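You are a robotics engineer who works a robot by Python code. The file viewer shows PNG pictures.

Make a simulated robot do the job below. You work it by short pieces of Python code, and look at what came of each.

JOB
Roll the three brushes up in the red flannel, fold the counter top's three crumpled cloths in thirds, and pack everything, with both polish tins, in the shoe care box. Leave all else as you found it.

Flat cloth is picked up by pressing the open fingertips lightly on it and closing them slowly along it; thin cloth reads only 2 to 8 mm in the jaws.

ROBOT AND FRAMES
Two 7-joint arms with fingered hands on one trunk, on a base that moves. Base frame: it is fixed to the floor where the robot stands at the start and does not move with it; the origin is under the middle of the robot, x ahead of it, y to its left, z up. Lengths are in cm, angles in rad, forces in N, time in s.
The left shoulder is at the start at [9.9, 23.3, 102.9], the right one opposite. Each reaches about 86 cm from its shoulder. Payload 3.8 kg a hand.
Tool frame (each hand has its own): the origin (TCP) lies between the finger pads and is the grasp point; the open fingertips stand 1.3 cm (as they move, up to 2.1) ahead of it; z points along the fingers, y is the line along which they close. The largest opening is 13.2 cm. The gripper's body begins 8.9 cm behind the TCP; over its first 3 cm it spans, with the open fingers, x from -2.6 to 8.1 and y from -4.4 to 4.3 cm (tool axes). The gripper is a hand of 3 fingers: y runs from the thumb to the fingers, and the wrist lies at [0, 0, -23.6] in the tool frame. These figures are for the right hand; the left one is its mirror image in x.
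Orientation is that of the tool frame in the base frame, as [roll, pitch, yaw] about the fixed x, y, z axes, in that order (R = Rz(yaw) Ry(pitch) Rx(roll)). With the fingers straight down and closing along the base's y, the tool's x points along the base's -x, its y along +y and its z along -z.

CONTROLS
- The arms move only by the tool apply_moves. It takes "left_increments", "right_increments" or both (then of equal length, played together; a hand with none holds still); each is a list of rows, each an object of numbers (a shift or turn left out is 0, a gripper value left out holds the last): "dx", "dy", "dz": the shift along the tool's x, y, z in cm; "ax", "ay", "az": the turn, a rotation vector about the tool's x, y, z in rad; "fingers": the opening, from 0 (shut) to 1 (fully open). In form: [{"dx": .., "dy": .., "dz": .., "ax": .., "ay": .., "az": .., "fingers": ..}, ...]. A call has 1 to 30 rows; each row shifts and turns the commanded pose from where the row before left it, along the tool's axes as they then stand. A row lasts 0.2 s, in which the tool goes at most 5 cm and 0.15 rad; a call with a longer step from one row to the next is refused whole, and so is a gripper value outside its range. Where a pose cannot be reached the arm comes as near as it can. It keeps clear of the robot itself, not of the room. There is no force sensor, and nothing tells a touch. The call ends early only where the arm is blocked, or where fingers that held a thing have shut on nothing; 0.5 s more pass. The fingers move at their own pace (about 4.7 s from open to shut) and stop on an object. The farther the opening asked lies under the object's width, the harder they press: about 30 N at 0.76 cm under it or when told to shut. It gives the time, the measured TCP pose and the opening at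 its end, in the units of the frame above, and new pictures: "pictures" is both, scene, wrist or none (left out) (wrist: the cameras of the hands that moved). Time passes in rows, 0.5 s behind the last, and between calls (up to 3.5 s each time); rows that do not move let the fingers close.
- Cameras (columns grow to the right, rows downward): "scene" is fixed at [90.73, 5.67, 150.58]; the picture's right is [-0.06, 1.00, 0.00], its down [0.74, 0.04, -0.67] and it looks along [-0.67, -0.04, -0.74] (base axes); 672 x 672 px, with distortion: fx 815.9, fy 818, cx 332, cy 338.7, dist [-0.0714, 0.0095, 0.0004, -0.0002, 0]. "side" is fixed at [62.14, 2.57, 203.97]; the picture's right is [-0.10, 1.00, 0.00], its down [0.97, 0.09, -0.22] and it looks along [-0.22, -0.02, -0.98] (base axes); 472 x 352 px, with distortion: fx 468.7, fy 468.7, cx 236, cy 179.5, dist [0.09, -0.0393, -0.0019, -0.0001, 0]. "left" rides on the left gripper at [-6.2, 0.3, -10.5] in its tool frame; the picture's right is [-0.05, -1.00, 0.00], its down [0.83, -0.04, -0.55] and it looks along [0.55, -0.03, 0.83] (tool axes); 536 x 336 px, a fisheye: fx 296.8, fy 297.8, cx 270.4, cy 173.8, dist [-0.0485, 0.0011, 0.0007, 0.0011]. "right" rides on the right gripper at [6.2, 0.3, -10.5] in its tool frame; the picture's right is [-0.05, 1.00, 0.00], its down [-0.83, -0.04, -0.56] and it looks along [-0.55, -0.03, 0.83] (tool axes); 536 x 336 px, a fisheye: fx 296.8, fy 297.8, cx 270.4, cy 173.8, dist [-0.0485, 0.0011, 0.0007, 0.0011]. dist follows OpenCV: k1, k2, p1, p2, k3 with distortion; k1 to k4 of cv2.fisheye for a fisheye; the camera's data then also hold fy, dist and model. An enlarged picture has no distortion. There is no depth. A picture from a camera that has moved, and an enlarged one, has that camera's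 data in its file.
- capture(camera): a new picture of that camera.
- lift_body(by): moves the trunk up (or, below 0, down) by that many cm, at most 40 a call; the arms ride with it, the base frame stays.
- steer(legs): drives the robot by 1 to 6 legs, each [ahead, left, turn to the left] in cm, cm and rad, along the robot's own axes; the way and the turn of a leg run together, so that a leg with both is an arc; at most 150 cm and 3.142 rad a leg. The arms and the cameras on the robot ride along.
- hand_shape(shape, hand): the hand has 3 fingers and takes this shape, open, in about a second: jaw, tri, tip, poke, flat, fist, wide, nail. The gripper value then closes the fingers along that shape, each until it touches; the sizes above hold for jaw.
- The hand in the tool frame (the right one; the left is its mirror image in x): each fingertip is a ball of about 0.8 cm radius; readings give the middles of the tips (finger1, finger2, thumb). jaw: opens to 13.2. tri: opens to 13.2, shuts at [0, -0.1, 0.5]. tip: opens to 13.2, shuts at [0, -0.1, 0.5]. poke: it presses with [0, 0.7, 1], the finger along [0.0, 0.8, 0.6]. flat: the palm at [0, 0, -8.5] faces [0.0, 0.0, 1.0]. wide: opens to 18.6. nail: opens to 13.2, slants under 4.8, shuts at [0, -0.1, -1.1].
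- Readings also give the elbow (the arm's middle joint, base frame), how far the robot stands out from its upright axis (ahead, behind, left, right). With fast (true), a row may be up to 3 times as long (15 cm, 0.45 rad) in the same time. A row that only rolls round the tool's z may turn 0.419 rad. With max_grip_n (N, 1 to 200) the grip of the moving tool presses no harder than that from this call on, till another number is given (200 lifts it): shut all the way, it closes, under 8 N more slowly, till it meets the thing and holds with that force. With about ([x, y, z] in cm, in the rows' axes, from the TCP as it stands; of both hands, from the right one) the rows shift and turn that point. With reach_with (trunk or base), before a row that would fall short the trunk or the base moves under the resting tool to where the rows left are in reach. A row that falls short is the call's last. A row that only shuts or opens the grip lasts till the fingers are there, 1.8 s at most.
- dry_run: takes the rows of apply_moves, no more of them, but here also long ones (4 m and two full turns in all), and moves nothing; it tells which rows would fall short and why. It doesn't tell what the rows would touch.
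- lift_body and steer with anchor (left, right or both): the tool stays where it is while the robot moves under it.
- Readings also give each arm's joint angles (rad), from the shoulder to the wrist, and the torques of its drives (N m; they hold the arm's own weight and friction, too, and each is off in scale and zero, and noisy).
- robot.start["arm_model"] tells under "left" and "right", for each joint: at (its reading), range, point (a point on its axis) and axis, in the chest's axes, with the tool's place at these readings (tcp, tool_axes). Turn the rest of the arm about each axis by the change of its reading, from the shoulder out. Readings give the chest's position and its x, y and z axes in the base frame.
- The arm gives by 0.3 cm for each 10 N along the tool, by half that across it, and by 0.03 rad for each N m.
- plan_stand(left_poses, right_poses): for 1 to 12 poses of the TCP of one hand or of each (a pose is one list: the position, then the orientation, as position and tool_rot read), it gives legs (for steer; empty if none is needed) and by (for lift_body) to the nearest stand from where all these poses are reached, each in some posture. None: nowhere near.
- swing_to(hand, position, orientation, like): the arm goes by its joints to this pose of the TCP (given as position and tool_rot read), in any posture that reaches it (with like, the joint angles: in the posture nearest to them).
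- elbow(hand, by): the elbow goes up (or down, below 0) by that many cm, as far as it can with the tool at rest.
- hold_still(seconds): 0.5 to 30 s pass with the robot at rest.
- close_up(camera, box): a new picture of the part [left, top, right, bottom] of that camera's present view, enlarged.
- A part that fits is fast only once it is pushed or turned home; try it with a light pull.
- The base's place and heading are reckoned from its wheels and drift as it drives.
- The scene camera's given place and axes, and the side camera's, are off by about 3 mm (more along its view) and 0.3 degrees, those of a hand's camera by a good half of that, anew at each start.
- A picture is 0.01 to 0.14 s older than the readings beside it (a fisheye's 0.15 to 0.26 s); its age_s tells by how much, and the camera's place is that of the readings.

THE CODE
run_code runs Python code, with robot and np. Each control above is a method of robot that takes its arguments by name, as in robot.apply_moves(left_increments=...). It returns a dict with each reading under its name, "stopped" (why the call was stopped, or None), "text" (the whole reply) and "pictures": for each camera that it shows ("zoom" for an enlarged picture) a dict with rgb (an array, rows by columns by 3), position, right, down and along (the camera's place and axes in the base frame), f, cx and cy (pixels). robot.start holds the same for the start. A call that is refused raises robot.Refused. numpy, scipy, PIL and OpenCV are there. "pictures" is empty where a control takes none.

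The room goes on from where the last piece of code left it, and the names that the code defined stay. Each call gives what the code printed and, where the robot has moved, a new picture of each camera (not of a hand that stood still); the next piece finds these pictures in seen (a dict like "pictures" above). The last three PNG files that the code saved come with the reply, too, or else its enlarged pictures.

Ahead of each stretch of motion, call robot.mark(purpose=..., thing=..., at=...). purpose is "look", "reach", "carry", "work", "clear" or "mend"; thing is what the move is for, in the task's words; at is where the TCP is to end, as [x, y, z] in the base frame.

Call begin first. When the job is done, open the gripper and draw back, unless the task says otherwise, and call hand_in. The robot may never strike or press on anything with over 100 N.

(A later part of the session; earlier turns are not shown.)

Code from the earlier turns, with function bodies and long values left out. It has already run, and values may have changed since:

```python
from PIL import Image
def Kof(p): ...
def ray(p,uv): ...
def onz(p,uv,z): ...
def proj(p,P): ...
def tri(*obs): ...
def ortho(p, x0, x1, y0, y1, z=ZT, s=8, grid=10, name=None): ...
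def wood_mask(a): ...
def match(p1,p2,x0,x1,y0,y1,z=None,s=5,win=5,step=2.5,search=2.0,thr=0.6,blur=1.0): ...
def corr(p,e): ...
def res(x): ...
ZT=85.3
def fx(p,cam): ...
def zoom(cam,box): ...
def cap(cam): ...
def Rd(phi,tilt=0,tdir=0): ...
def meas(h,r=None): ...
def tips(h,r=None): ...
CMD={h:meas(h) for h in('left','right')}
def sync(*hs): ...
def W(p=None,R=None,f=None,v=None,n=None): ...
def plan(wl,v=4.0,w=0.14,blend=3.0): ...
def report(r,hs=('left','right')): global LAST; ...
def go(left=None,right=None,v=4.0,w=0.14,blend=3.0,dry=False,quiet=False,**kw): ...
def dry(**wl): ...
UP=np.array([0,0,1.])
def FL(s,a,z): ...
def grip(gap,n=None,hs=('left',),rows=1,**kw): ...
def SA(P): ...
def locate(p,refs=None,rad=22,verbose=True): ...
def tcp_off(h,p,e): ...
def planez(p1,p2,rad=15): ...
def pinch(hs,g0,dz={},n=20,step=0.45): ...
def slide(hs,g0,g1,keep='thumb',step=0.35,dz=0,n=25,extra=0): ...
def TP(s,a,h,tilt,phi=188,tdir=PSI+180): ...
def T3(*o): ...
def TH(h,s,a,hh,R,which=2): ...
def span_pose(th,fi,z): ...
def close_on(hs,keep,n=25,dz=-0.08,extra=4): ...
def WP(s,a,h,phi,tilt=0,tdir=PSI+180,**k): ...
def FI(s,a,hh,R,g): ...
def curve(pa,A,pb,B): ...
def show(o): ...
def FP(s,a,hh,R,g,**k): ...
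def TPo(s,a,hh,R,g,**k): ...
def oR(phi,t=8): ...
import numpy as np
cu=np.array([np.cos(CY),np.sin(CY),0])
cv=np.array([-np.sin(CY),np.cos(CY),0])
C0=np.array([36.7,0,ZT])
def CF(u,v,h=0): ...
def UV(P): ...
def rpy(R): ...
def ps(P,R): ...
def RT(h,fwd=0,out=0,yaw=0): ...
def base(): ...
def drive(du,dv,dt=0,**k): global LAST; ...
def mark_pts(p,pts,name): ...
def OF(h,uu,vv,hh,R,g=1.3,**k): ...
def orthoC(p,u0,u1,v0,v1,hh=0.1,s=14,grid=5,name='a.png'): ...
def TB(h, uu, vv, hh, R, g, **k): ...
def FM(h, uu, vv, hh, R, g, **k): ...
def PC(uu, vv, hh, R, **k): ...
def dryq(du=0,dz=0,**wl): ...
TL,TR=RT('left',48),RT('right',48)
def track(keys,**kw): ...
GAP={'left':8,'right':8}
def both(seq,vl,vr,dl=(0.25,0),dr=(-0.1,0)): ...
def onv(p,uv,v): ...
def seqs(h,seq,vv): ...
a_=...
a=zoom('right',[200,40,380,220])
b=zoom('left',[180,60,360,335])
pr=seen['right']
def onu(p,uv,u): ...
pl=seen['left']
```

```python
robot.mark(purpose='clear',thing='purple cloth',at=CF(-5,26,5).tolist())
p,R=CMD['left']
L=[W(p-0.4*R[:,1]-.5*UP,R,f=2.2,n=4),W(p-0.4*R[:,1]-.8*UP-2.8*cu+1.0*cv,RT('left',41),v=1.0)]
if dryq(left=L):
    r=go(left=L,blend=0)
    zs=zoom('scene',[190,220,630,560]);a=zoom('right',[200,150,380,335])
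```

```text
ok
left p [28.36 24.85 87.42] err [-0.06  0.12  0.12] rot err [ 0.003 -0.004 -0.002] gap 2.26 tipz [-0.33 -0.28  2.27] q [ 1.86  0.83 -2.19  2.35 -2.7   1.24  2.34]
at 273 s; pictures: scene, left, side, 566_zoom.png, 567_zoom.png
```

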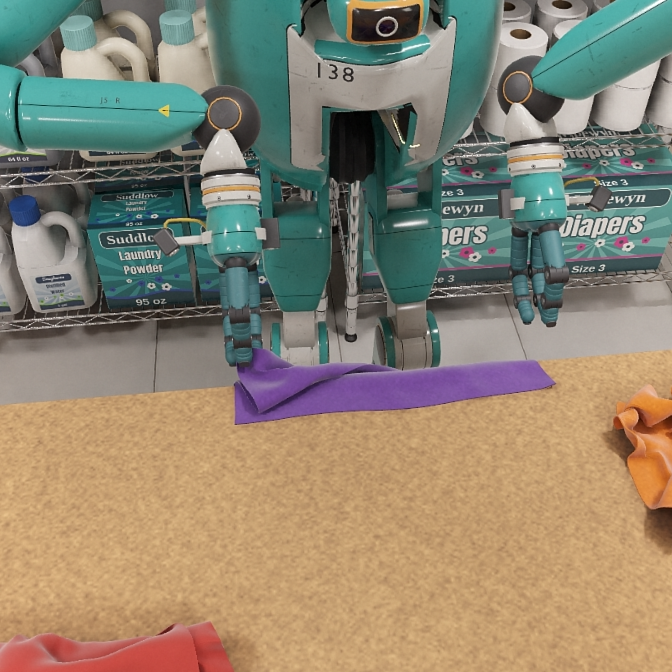

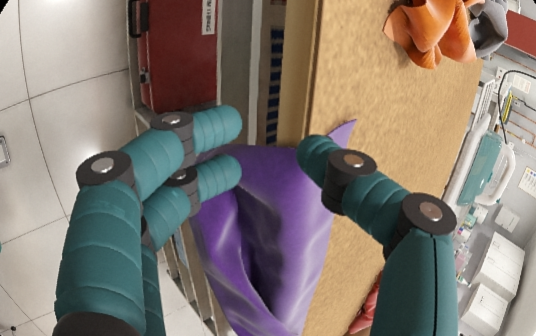

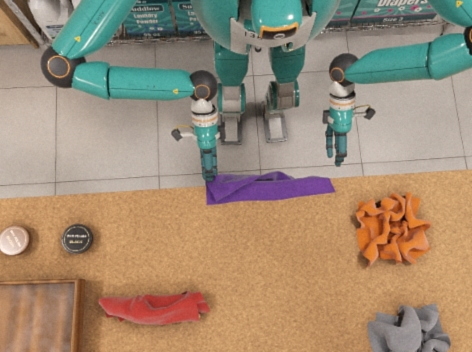

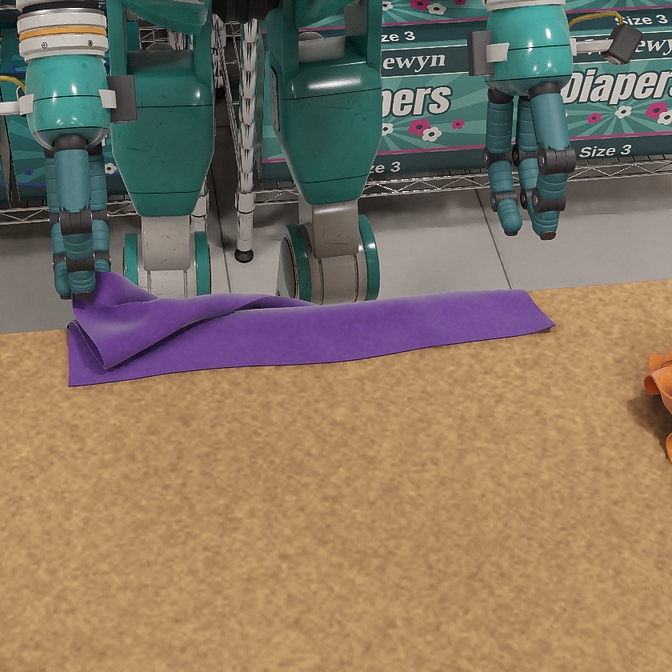

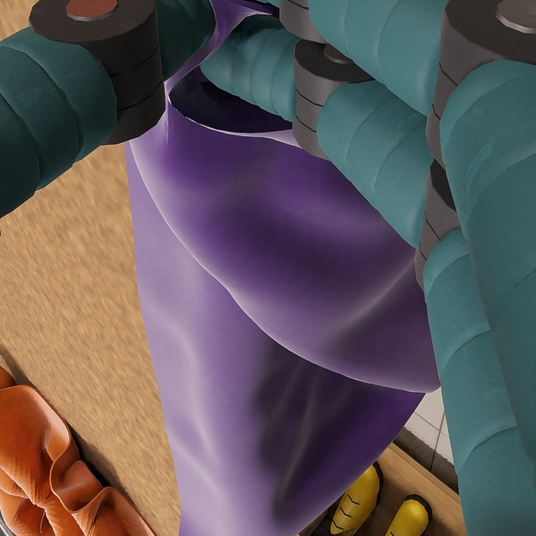

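```python
ps_=cap('scene');orthoC(ps_,-8,14,-12,34,s=18,name='a.png');pl=cap('left');pr=cap('right')
b=zoom('left',[120,70,400,335]);Image.fromarray(b['rgb']).save('b.png');Image.fromarray(pr['rgb']).save('c.png')
print(UV(onz(pl,(356,119),ZT+.1)),UV(onz(ps_,(555,384),ZT+.1)))
```

```text
[ 5.34 24.49  0.1 ] [ 3.37 25.75  0.1 ]
at 273 s; pictures: a.png, b.png, c.png
```

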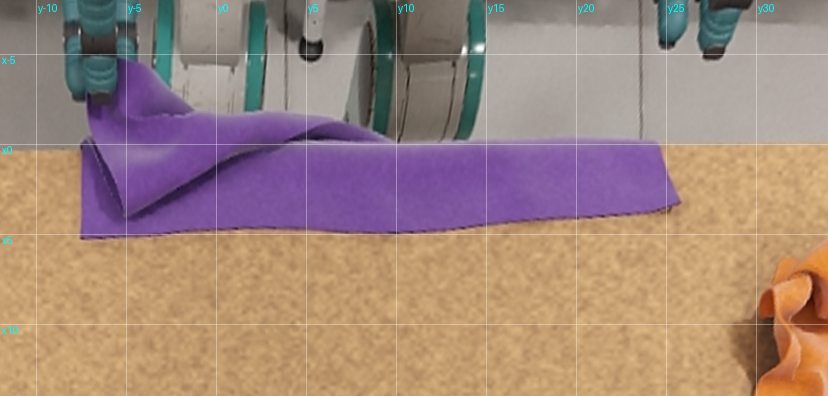

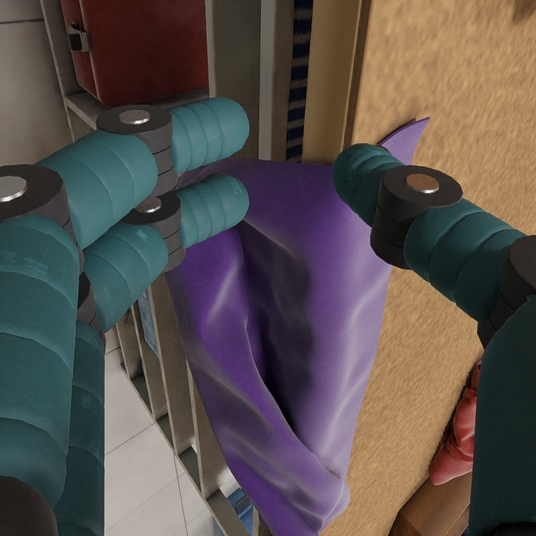

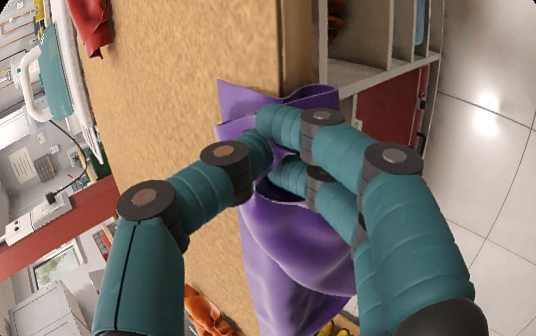

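```python
for t,o in((22,14),(28,14),(28,25)):
    R1=RT('left',t,o)
    for uu in(18,20,22):
        print(t,o,uu,end=' ');dryq(left=[OF('left',1.5,23.5,5,RT('left',t,o)),OF('left',2.6,23,.8,R1),OF('left',uu,23,.8,R1)])
```

```text
22 14 18 ok
22 14 20 ok
22 14 22 ok
28 14 18 ok
28 14 20 ok
28 14 22 ok
28 25 18 ok
28 25 20 ok
28 25 22 ok
at 273 s; pictures: scene, side
```

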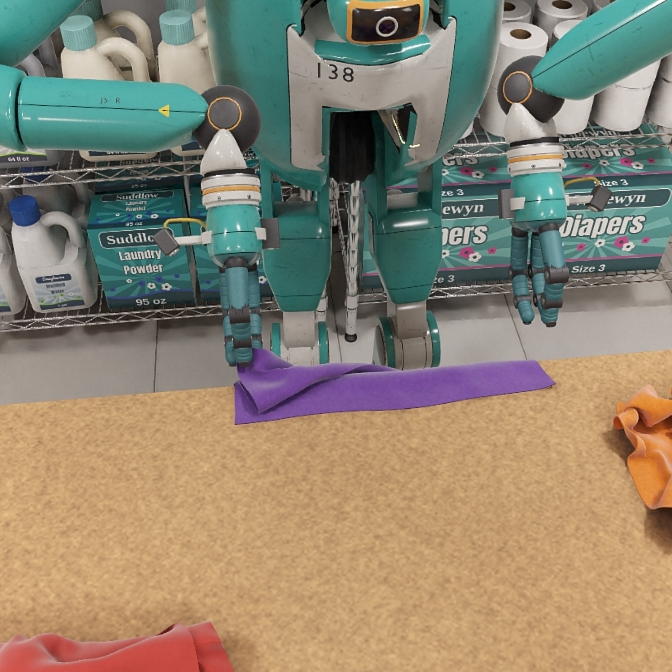

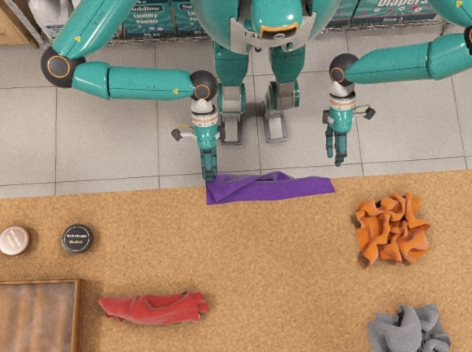

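```python
robot.mark(purpose='mend',thing='purple cloth',at=CF(21,22,1.3).tolist())
R1=RT('left',20,12)
go(left=[OF('left',-2,23.5,4,RT('left',30,6),f=1.3),OF('left',2.6,23,2.6,R1),OF('left',2.6,23,.7,R1,v=.7)],v=2.2,blend=1.2)
r=go(left=[OF('left',10,23,.7,R1),OF('left',19,23,.7,R1)],right=[PC(-1.6,-6,2.2,RT('right',44)),PC(-1.6,-4.8,2.2,RT('right',43))],v=1.5)
ps_=cap('scene');orthoC(ps_,-8,28,-12,34,s=16,name='a.png')
```

```text
left p [37.12 22.44 87.47] err [-0.04  0.08  0.26] rot err [ 0.001 -0.003  0.003] gap 1.27 tipz [0.18 0.67 1.47] q [ 1.94  0.86 -2.14  1.86 -1.87  0.55  1.62]
left p [53.26 24.98 87.59] err [-0.11  0.14  0.38] rot err [ 0.002 -0.001  0.004] gap 1.21 tipz [0.31 0.79 1.59] q [ 1.7   0.61 -1.86  0.99 -1.22  0.74  0.69]
right p [35.52 -5.12 87.95] err [-0.02 -0.09  0.12] rot err [-0.007 -0.001 -0.   ] gap 0.0 tipz [1.38 1.14 1.91] q [ 1.03  0.98 -1.24  2.31  0.36 -1.51 -1.57]
at 279 s; pictures: scene, right, left, side, a.png
```

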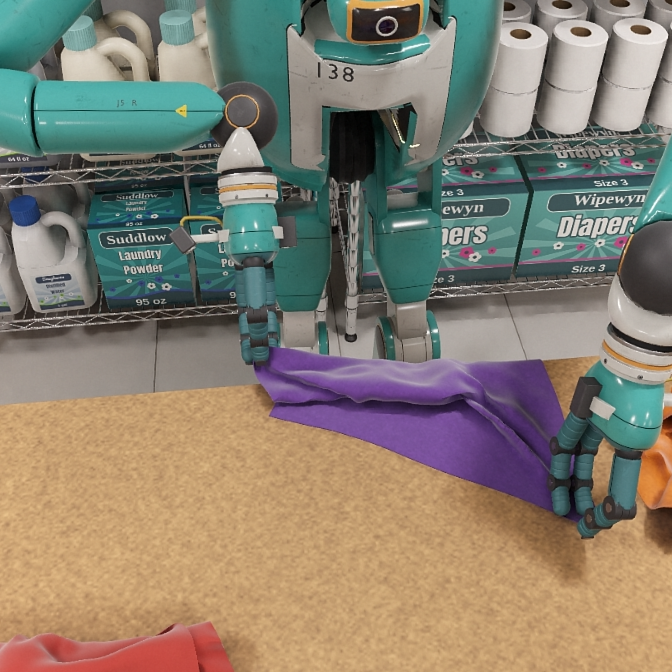

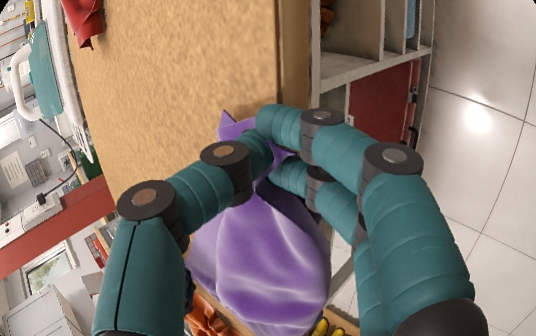

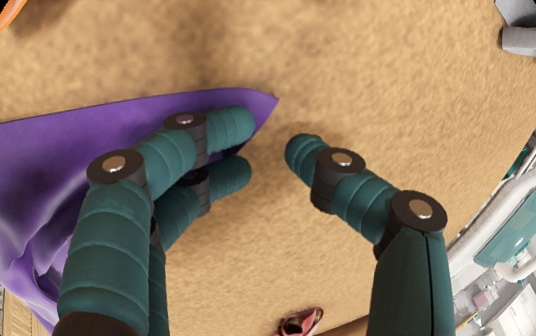

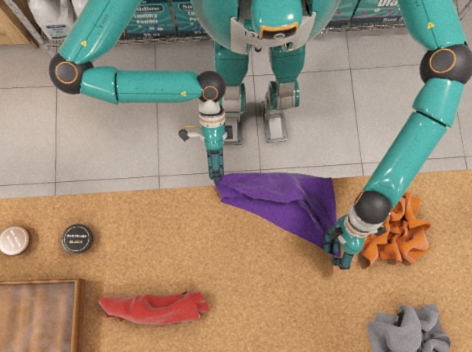

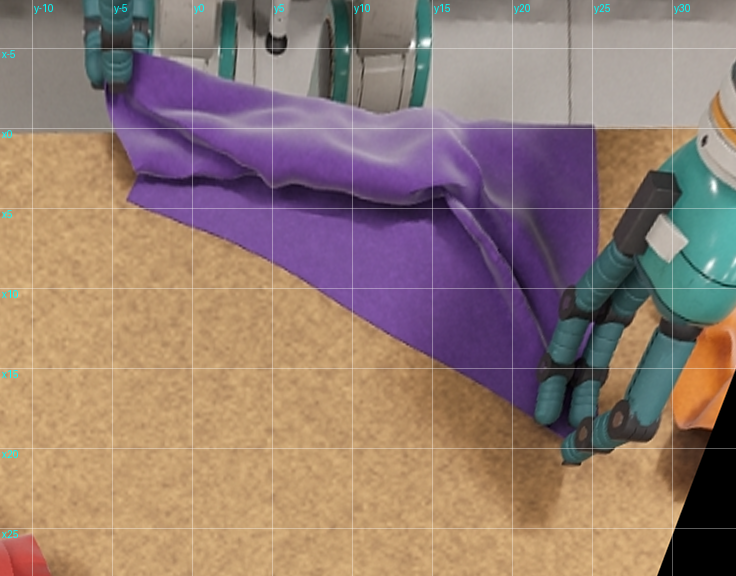

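```python
go(left=[OF('left',21.6,23,.8,R1)],v=1.2)
robot.mark(purpose='mend',thing='purple cloth',at=CF(-2,23,4).tolist())
L=[OF('left',20,23,5,R1,f=8),TB('left',10,23,12,RT('left',38,3),8),TB('left',2.5,23,10,TL,8,n=4)]
if dryq(left=L):
    go(left=L,v=3)
    b=zoom('left',[120,50,320,250]);s3=zoom('side',[290,155,350,200]);s4=zoom('scene',[470,310,580,410])
```

```text
left p [55.85 25.37 87.65] err [-0.09  0.14  0.34] rot err [ 0.001  0.002 -0.003] gap 1.27 tipz [0.35 0.85 1.64] q [ 1.65  0.51 -1.78  0.73 -1.15  0.83  0.51]
ok
left p [32.1  22.66 92.08] err [-0.05  0.09  0.13] rot err [-0.003 -0.002 -0.005] gap 7.9 tipz [2.05 2.11 9.26] q [ 1.97  0.78 -2.17  2.32 -2.66  1.27  2.37]
at 284 s; pictures: scene, left, side, 590_zoom.png, 591_zoom.png, 592_zoom.png
```

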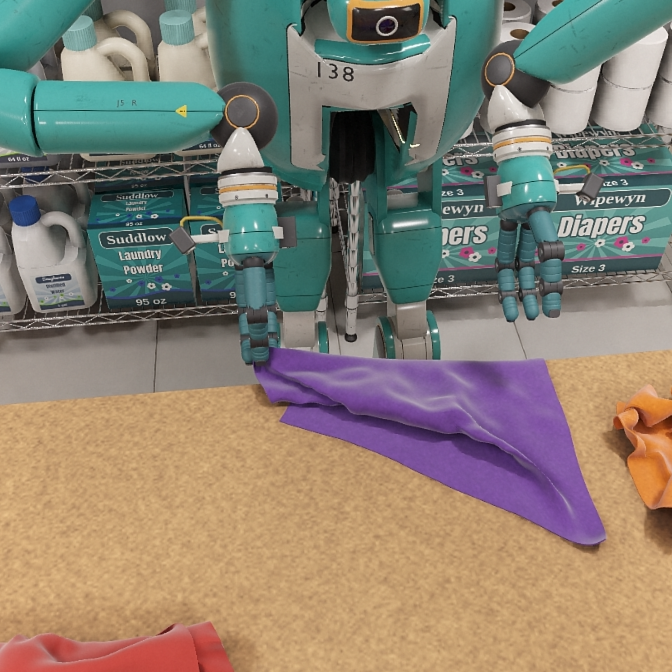

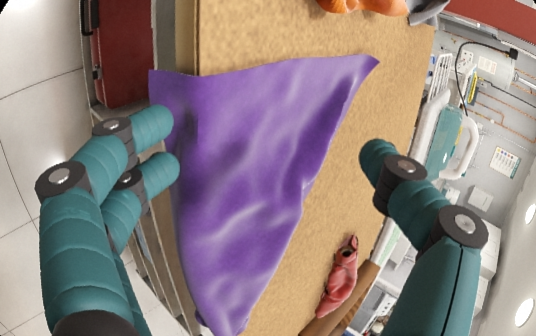

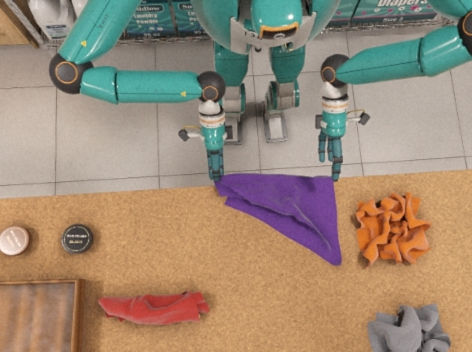

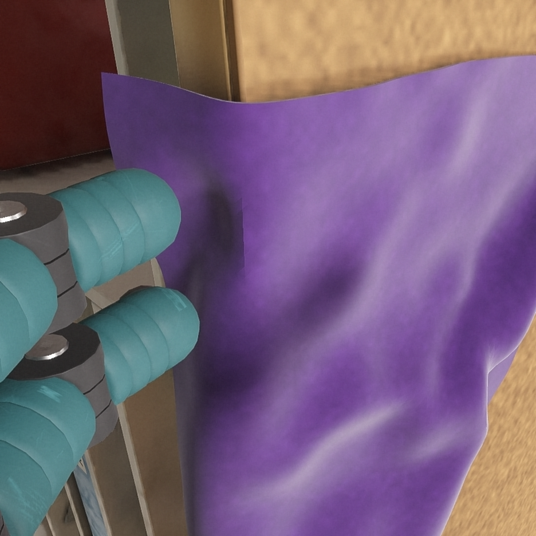

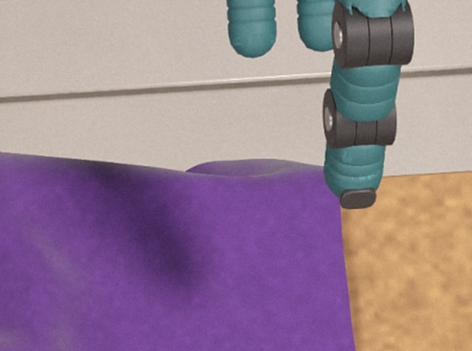

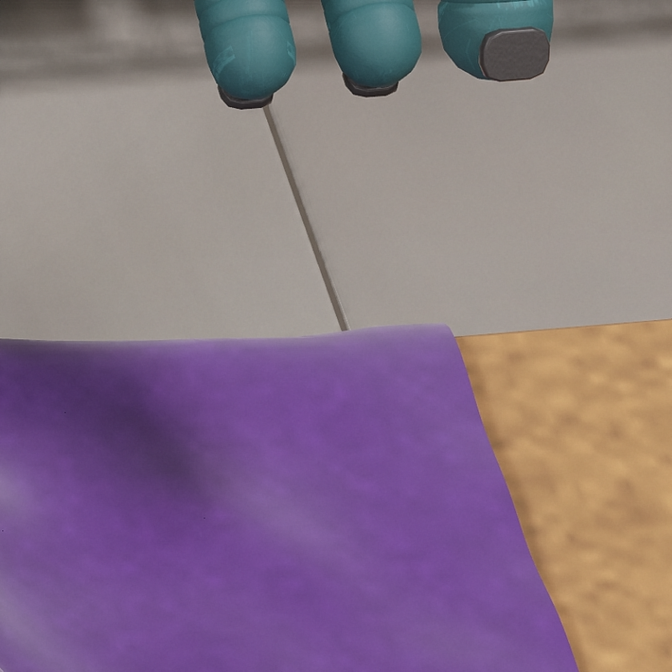

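```python
print(UV(onz(b,(240,102),ZT+.15)),UV(onz(b,(236,20),ZT)),[onv(b,(102,73),vv).tolist() for vv in(24.3,24.7)],onu(b,(102,73),-.6))
v0=UV(onz(b,(240,102),ZT+.15))[1]
```

```text
[ 0.2  24.92  0.15] [ 0.39 26.61  0.  ] [[0.23, 24.3, -6.52], [-0.51, 24.7, -4.91]] [-0.6  24.75 -4.72]
at 284 s; pictures: none, as the robot has not moved
```

```python
L=[TB('left',1.1,23.5,2.4,TL,8),TB('left',1.1,23.5,.65,TL,8,v=.7),TB('left',3.9,23.5,.65,TL,8,v=.7)]
if dryq(left=L):
    r=go(left=L,v=2.5,blend=0);GAP['left']=8
    b=zoom('left',[220,70,420,270]);s3=zoom('side',[290,155,350,200]);s4=zoom('scene',[470,310,580,410])
```

```text
ok
left p [33.39 23.32 82.84] err [-0.07  0.04  0.24] rot err [-0.003 -0.007 -0.005] gap 8.03 tipz [-7.21 -7.14  0.18] q [ 1.72  0.68 -2.19  2.12 -2.86  1.27  2.4 ]
at 287 s; pictures: scene, left, side, 596_zoom.png, 597_zoom.png, 598_zoom.png
```

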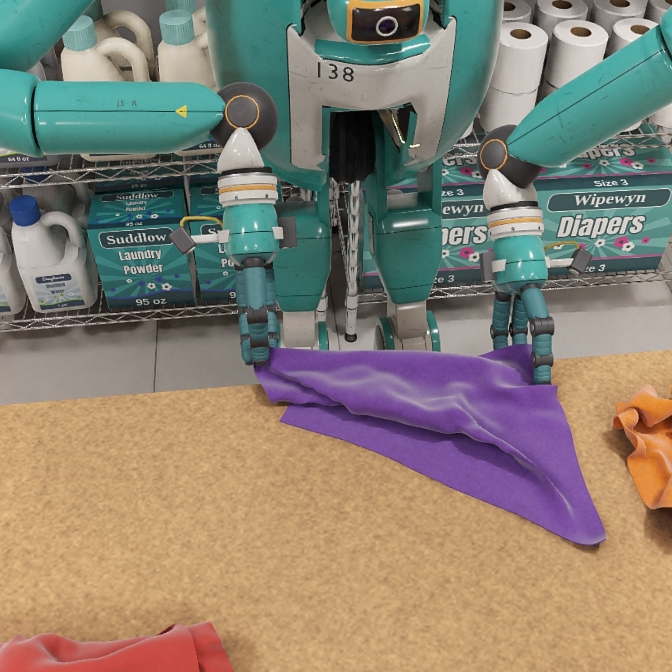

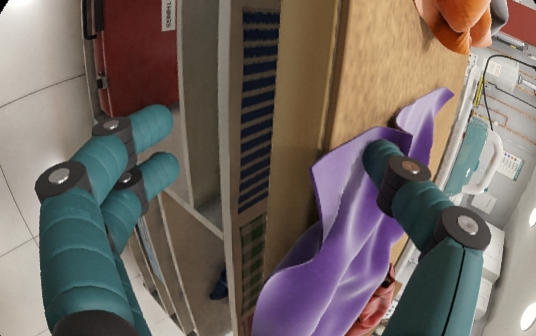

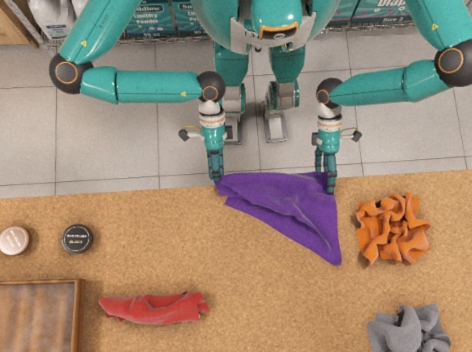

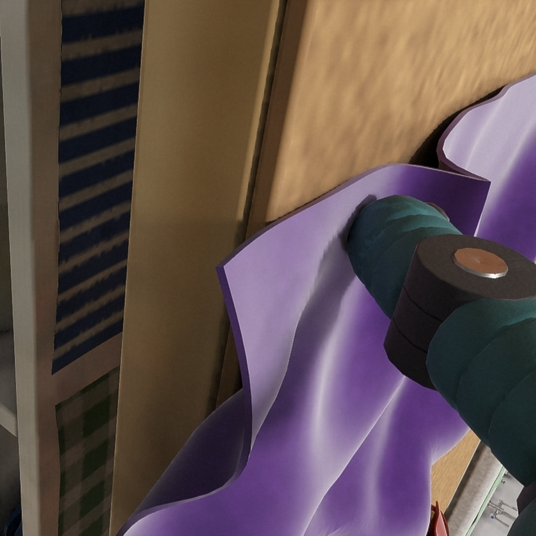

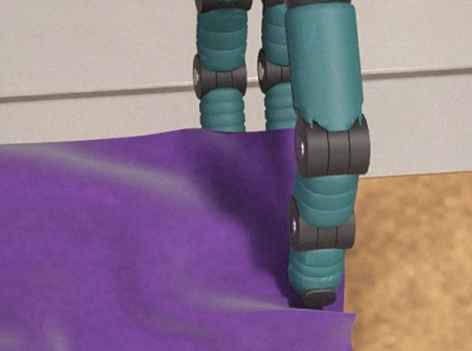

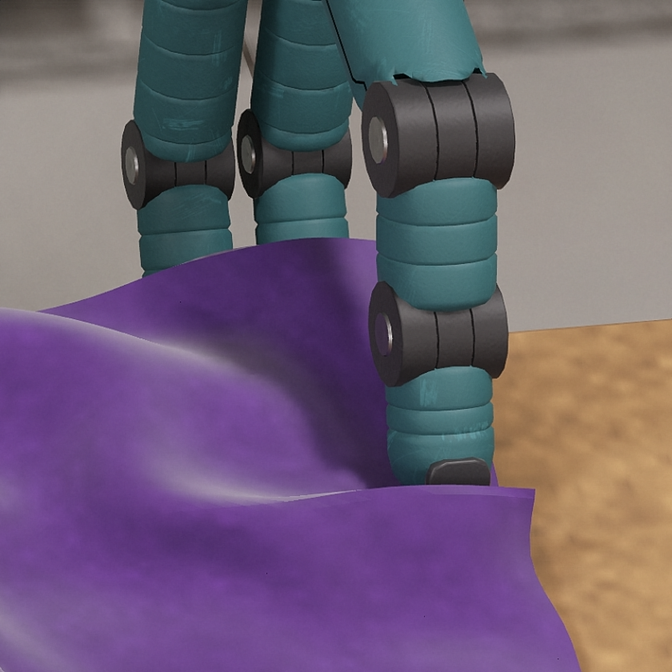

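```python
r=track({'left':[((3.7,23.5,1.7),8,TL,1),((2.3,23.4,2.2),3,TL,10),((0.2,23.4,1.0),0,TL,6),((0.2,23.4,1.0),0,TL,3)]},max_grip_n=15)
b=zoom('left',[170,70,370,240])
```

```text
left p [32.44 23.16 86.09] err [-0.02  0.14  0.16] rot err [-0.003 -0.    -0.005] gap 0.0 tipz [-0.43 -0.53 -0.01] q [ 1.79  0.73 -2.18  2.22 -2.8   1.3   2.39]
left [[-0.59, 24.79, 0.37], [-0.58, 22.28, 0.27], [-0.48, 23.59, 0.79]] [[-1.25, 0.24, 0.36], [1.26, 0.3, 0.45], [-0.05, -0.15, 0.17]]
at 291 s; pictures: scene, left, side, 601_zoom.png
```

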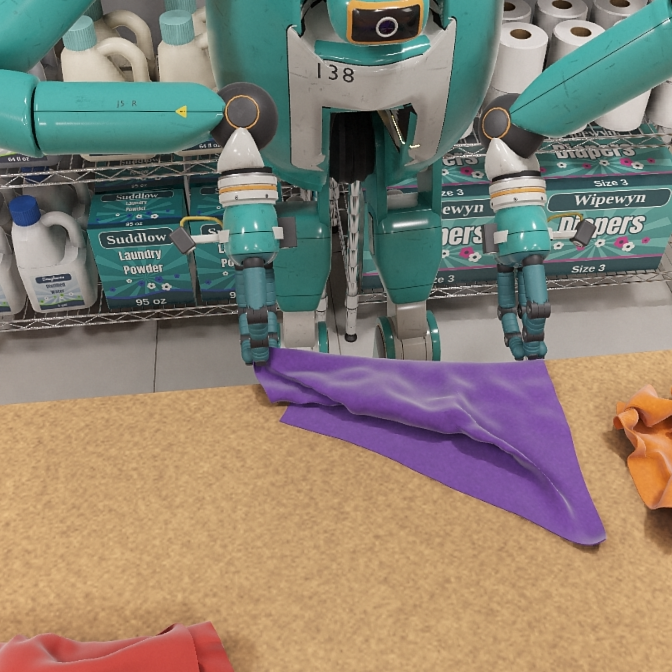

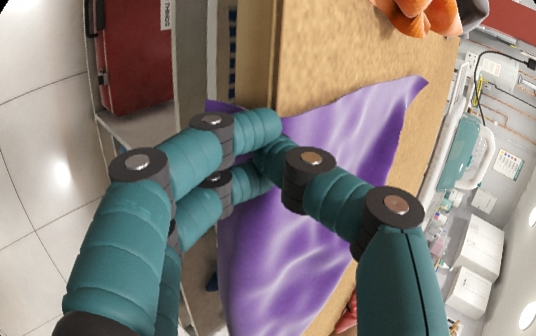

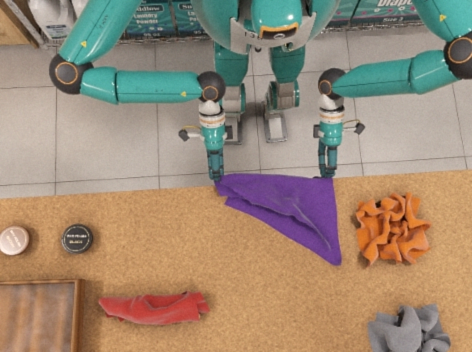

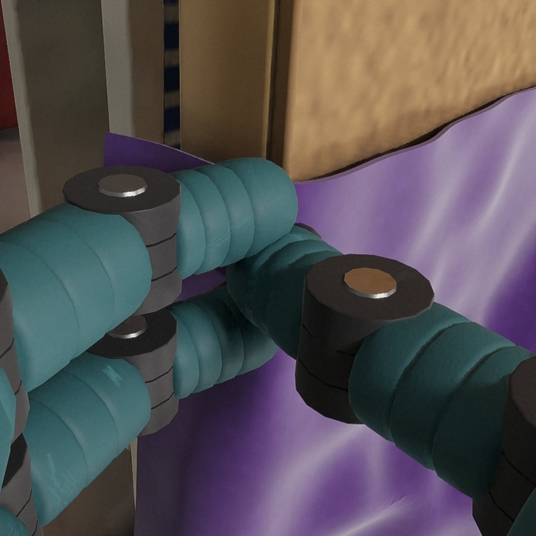

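```python
robot.mark(purpose='mend',thing='purple cloth',at=CF(13,22,1.3).tolist())
R1=RT('left',22,10)
L=[PC(-0.8,23.4,3,RT('left',44),f=1.3),OF('left',10,23.6,3,R1),OF('left',10.3,23.6,.75,R1,v=.9),OF('left',13.1,23.6,.75,R1,v=.9),OF('left',12.5,23.6,4,R1),TB('left',1.0,23.4,7,TL,4.5,f=4.5)]
if dryq(left=L):
    r=go(left=L,v=2.8,blend=0.4);GAP['left']=4.5
    b=zoom('left',[120,50,320,250]);s3=zoom('side',[290,155,350,200]);s4=zoom('scene',[470,310,580,410])
```

```text
ok
left p [31.66 23.   90.44] err [-0.11  0.08  0.19] rot err [-0.002 -0.     0.002] gap 4.4 tipz [1.69 1.74 6.36] q [ 1.87  0.8  -2.12  2.31 -2.71  1.32  2.33]
at 295 s; pictures: scene, left, side, 605_zoom.png, 606_zoom.png, 607_zoom.png
```

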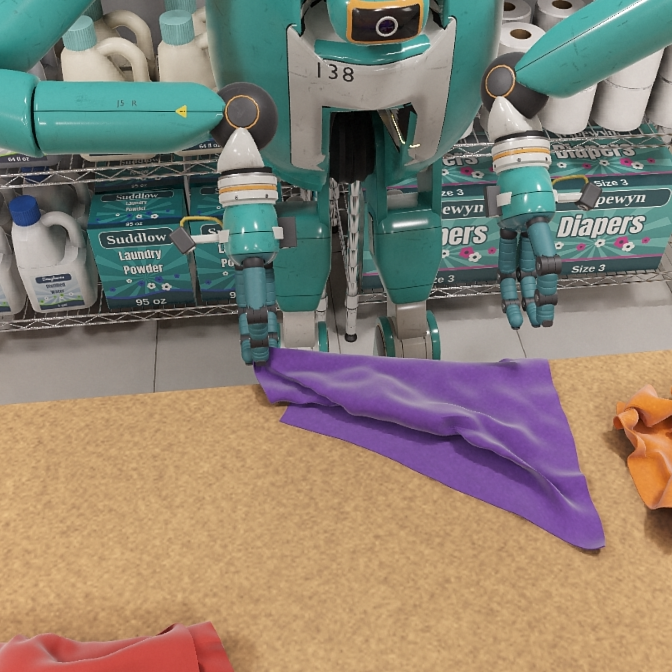

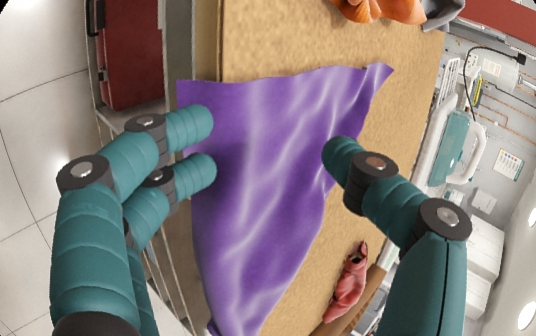

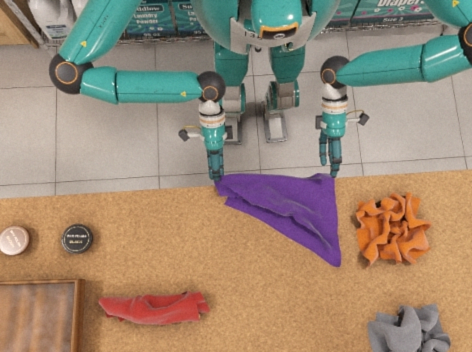

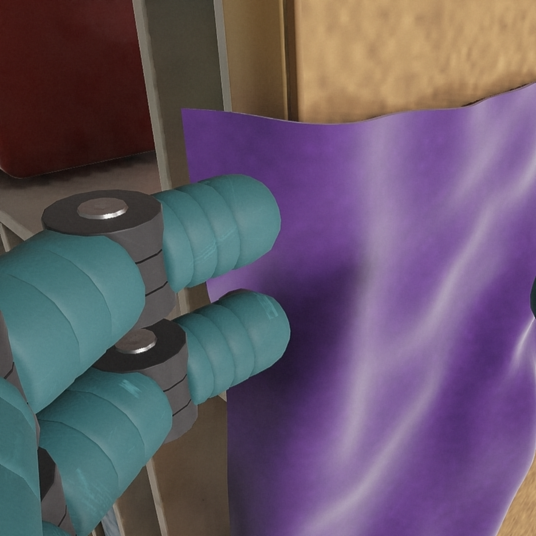

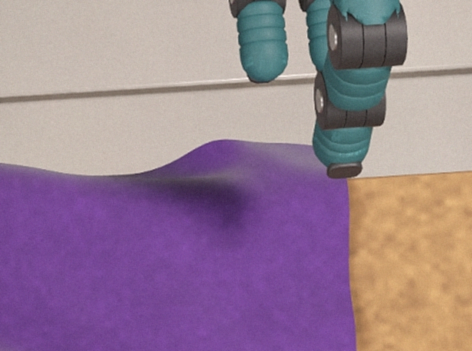

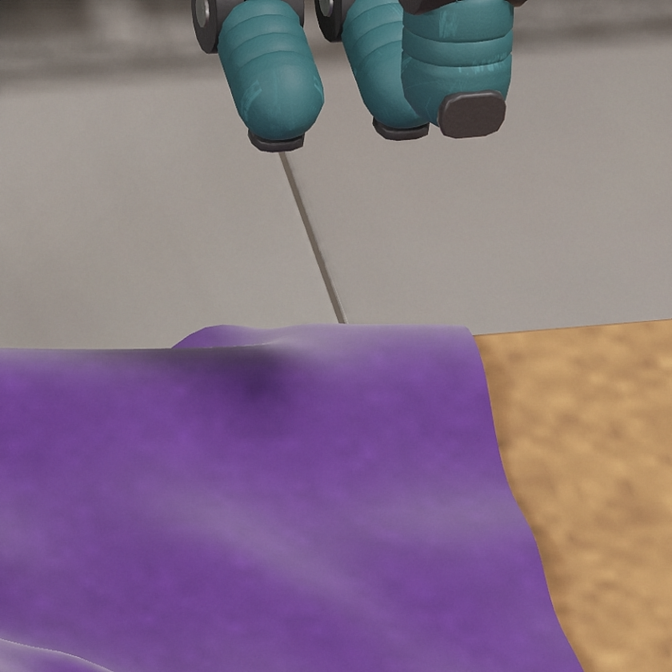

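```python
vs=UV(onz(b,(300,122),ZT+.3))[1];print(vs,UV(onz(b,(297,30),ZT)),[onv(b,(182,108),vv).tolist() for vv in(vs-.3,vs,vs+.3)],UV(onz(s3,(312,146),ZT-2)))
r=track({'left':[((0.9,vs-1.5,1.35),4.8,TL,3),((3.85,vs-1.5,1.35),4.8,TL,3)]},max_grip_n=15)
b=zoom('left',[170,60,390,260])
```

```text
25.24 [ 0.33 27.03  0.  ] [[-0.76, 24.94, -3.05], [-1.32, 25.24, -2.09], [-1.88, 25.54, -1.12]] [-1.56 25.32 -2.  ]
left p [34.38 23.74 84.65] err [-0.05  0.07  0.16] rot err [-0.     0.003  0.002] gap 4.65 tipz [-4.09 -4.12  0.72] q [ 1.75  0.73 -2.15  2.13 -2.81  1.24  2.34]
left [[-0.45, 24.99, -3.29], [-0.4, 22.6, -3.32], [3.78, 23.82, 1.52]] [[-1.18, 3.13, 0.48], [1.21, 3.12, 0.53], [0.0, -3.27, 0.38]]
at 297 s; pictures: scene, left, side, 610_zoom.png
```

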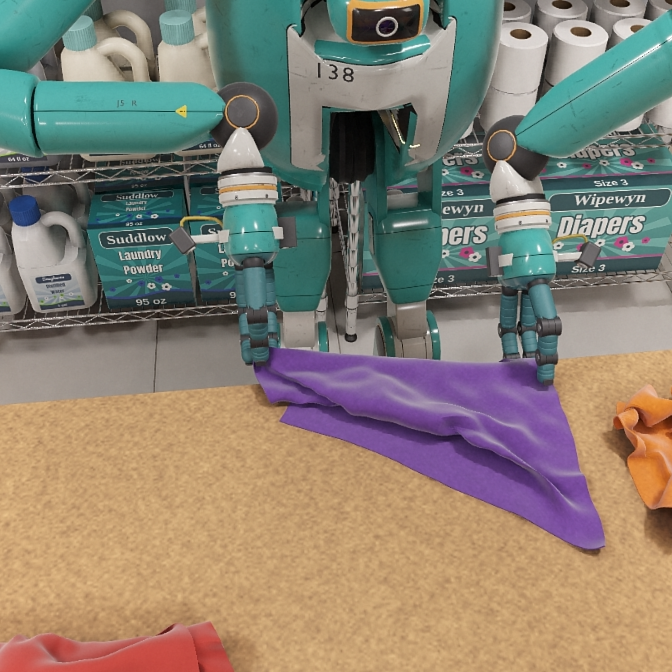

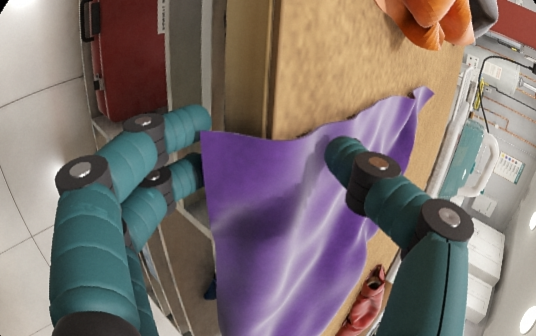

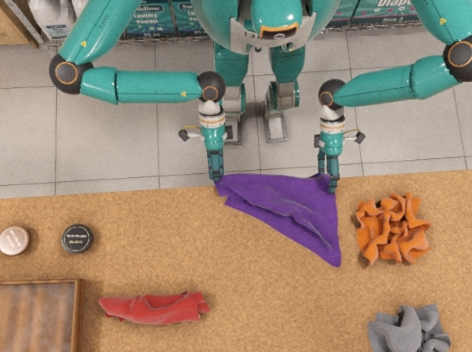

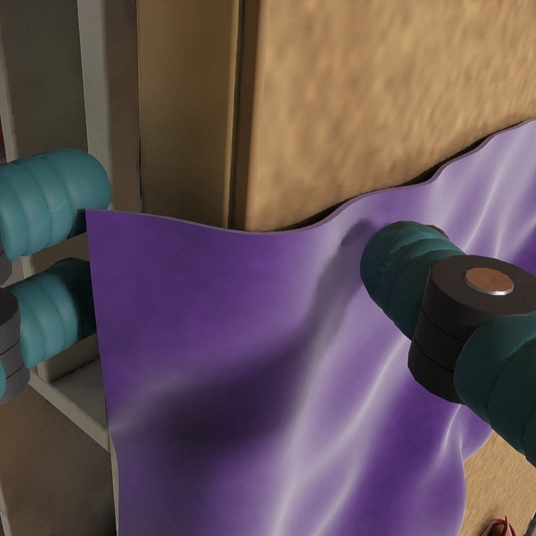

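```python
r=track({'left':[((2.15,vs-1.5,2.0),2.2,TL,6)]},max_grip_n=15)
b=zoom('left',[170,60,390,260])
```

```text
left p [33.56 23.61 86.29] err [-0.05  0.07  0.18] rot err [-0.002  0.002  0.002] gap 2.26 tipz [-1.64 -1.54  1.34] q [ 1.78  0.76 -2.14  2.19 -2.78  1.27  2.33]
left [[-0.49, 25.04, -0.84], [-0.46, 22.57, -0.74], [1.98, 23.86, 2.14]] [[-1.23, 2.0, 0.52], [1.24, 1.91, 0.47], [-0.04, -1.87, 0.35]]
at 299 s; pictures: scene, left, side, 613_zoom.png
```

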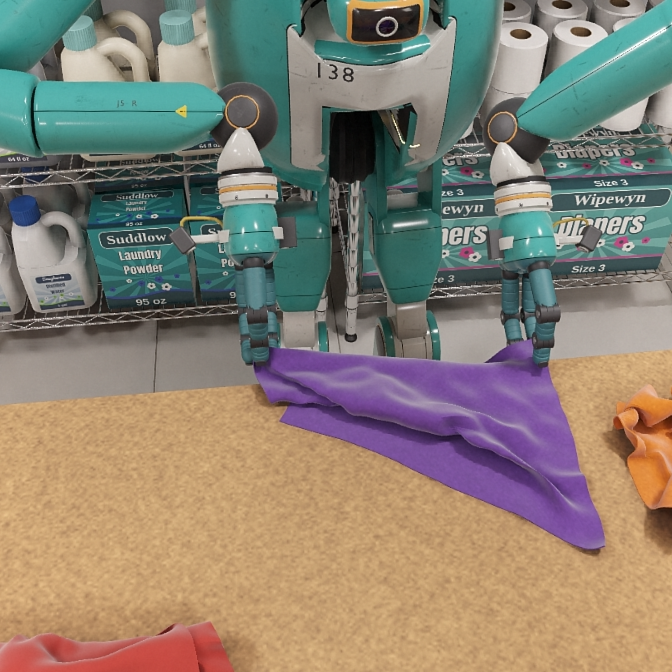

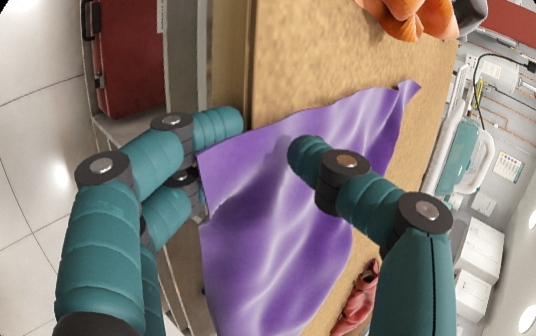

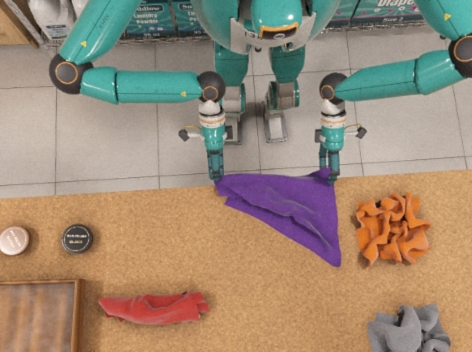

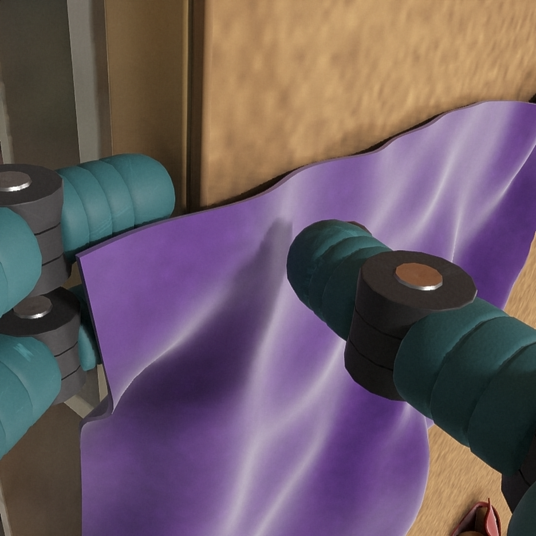

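```python
r=track({'left':[((-0.1,23.55,.85),0,TL,6),((-0.1,23.55,.85),0,TL,3)]},max_grip_n=15)
robot.mark(purpose='work',thing='purple cloth',at=CF(0,23.5,8).tolist())
L=[W(CMD['left'][0]-.3*cu+1.2*UP,TL,v=.5),PC(0,23.6,8,RT('left',32))];Rr=[PC(-1.5,-4.8,2.8,RT('right',43)),PC(0,-5.5,8,RT('right',32))]
if dryq(left=L,right=Rr):
    r=go(left=L,right=Rr,v=1.5,blend=.5);print(r['left_fingertips'],r['right_fingertips'])
    b=zoom('left',[170,70,370,240]);a=zoom('right',[170,70,370,240])
```

```text
left p [32.09 23.21 85.98] err [-0.05  0.08  0.2 ] rot err [-0.002  0.003  0.002] gap 0.0 tipz [-0.81 -0.68  0.03] q [ 1.77  0.74 -2.15  2.22 -2.8   1.32  2.36]
left [[-0.88, 24.81, -0.01], [-0.79, 22.47, 0.12], [-0.26, 23.63, 0.83]] [[-1.17, 0.4, 0.58], [1.17, 0.25, 0.56], [0.01, -0.64, 0.48]]
ok
left p [32.82 23.45 93.74] err [-0.07  0.16  0.06] rot err [-0.004  0.003 -0.   ] gap 0.0 tipz [6.93 7.04 7.57] q [ 2.07  0.91 -2.09  2.19 -2.18  0.95  1.96]
right p [37.28 -5.48 93.72] err [-0.02 -0.01  0.04] rot err [ 0.    -0.    -0.003] gap 0.0 tipz [7.14 6.9  7.54] q [ 1.19  1.04 -1.08  2.23  0.84 -1.51 -1.71]
[[-1.17, 0.4, 0.58], [1.17, 0.25, 0.56], [0.01, -0.64, 0.48]] [[1.19, 0.13, 0.49], [-1.21, 0.39, 0.6], [-0.04, -0.58, 0.46]]
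at 303 s; pictures: scene, right, left, side, 618_zoom.png, 619_zoom.png
```

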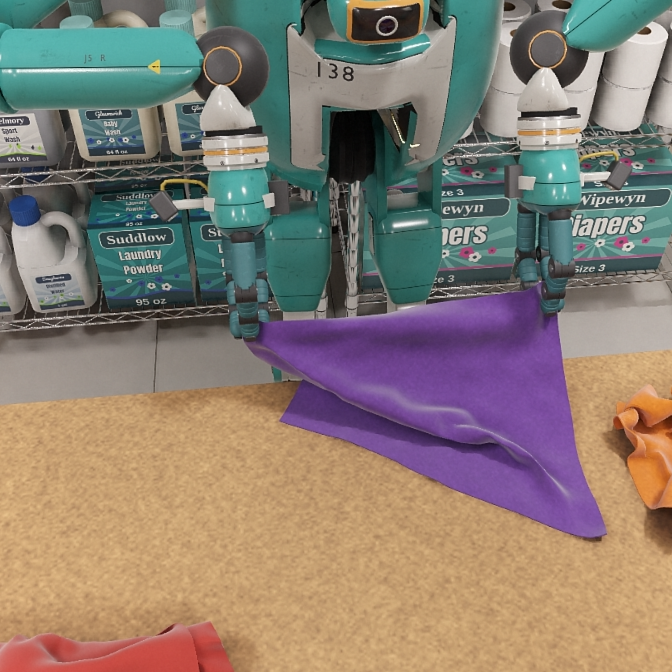

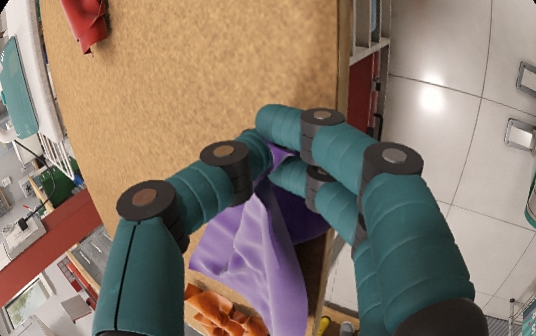

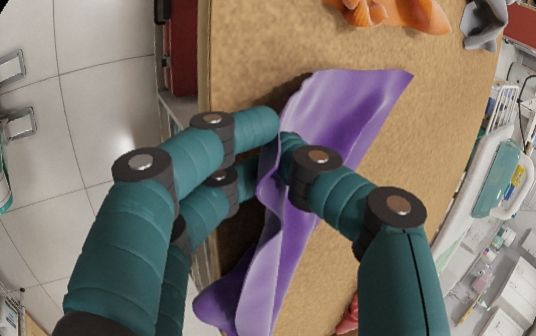

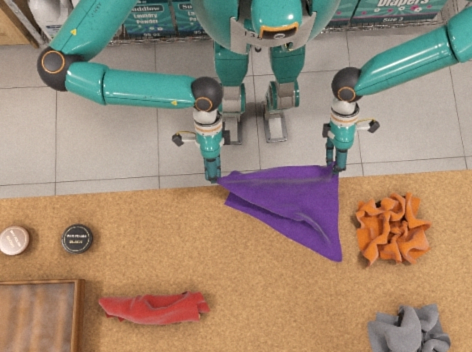

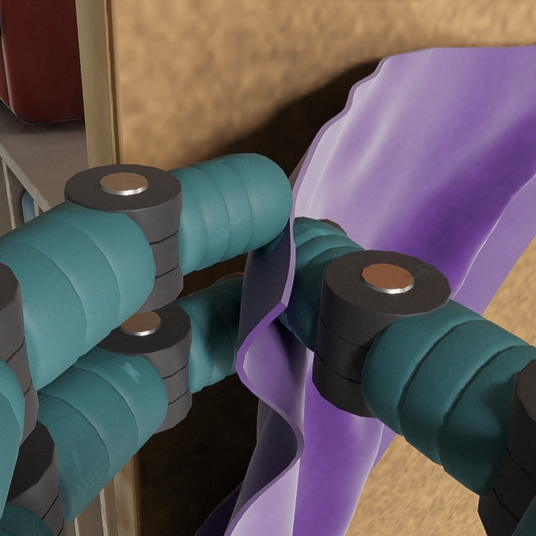

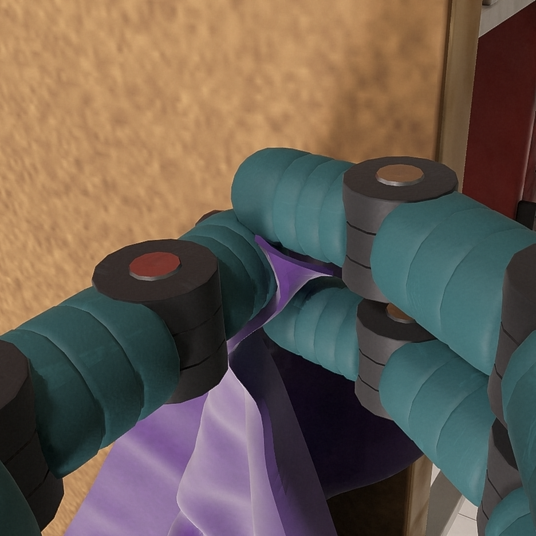

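```python
a_=dict(left=seqs('left',[(5,17,18),(10.2,26,10)],24.2),right=seqs('right',[(5,17,18),(10,26,10)],-5.9))
if dryq(**a_):
    r=go(**a_,v=2.0,blend=2);print(r['left_fingertips'],r['right_fingertips'])
    zs=zoom('scene',[190,100,660,570])
```

```text
ok
left p [ 42.98  25.44 111.93] err [-0.06 -0.01  0.19] rot err [-0.008  0.004 -0.002] gap 0.0 tipz [25.18 25.24 25.46] q [ 2.19  0.84 -1.86  1.29 -1.06  1.33  0.76]
right p [ 47.24  -4.2  111.98] err [-0.16  0.13  0.24] rot err [0.003 0.005 0.002] gap 0.0 tipz [25.54 25.23 25.5 ] q [ 1.68  0.84 -0.94  1.34  1.47 -1.83 -2.31]
[[-1.17, 0.4, 0.58], [1.17, 0.25, 0.56], [0.01, -0.64, 0.48]] [[1.19, 0.12, 0.32], [-1.21, 0.39, 0.6], [-0.04, -0.74, 0.51]]
at 306 s; pictures: scene, right, left, side, 623_zoom.png
```

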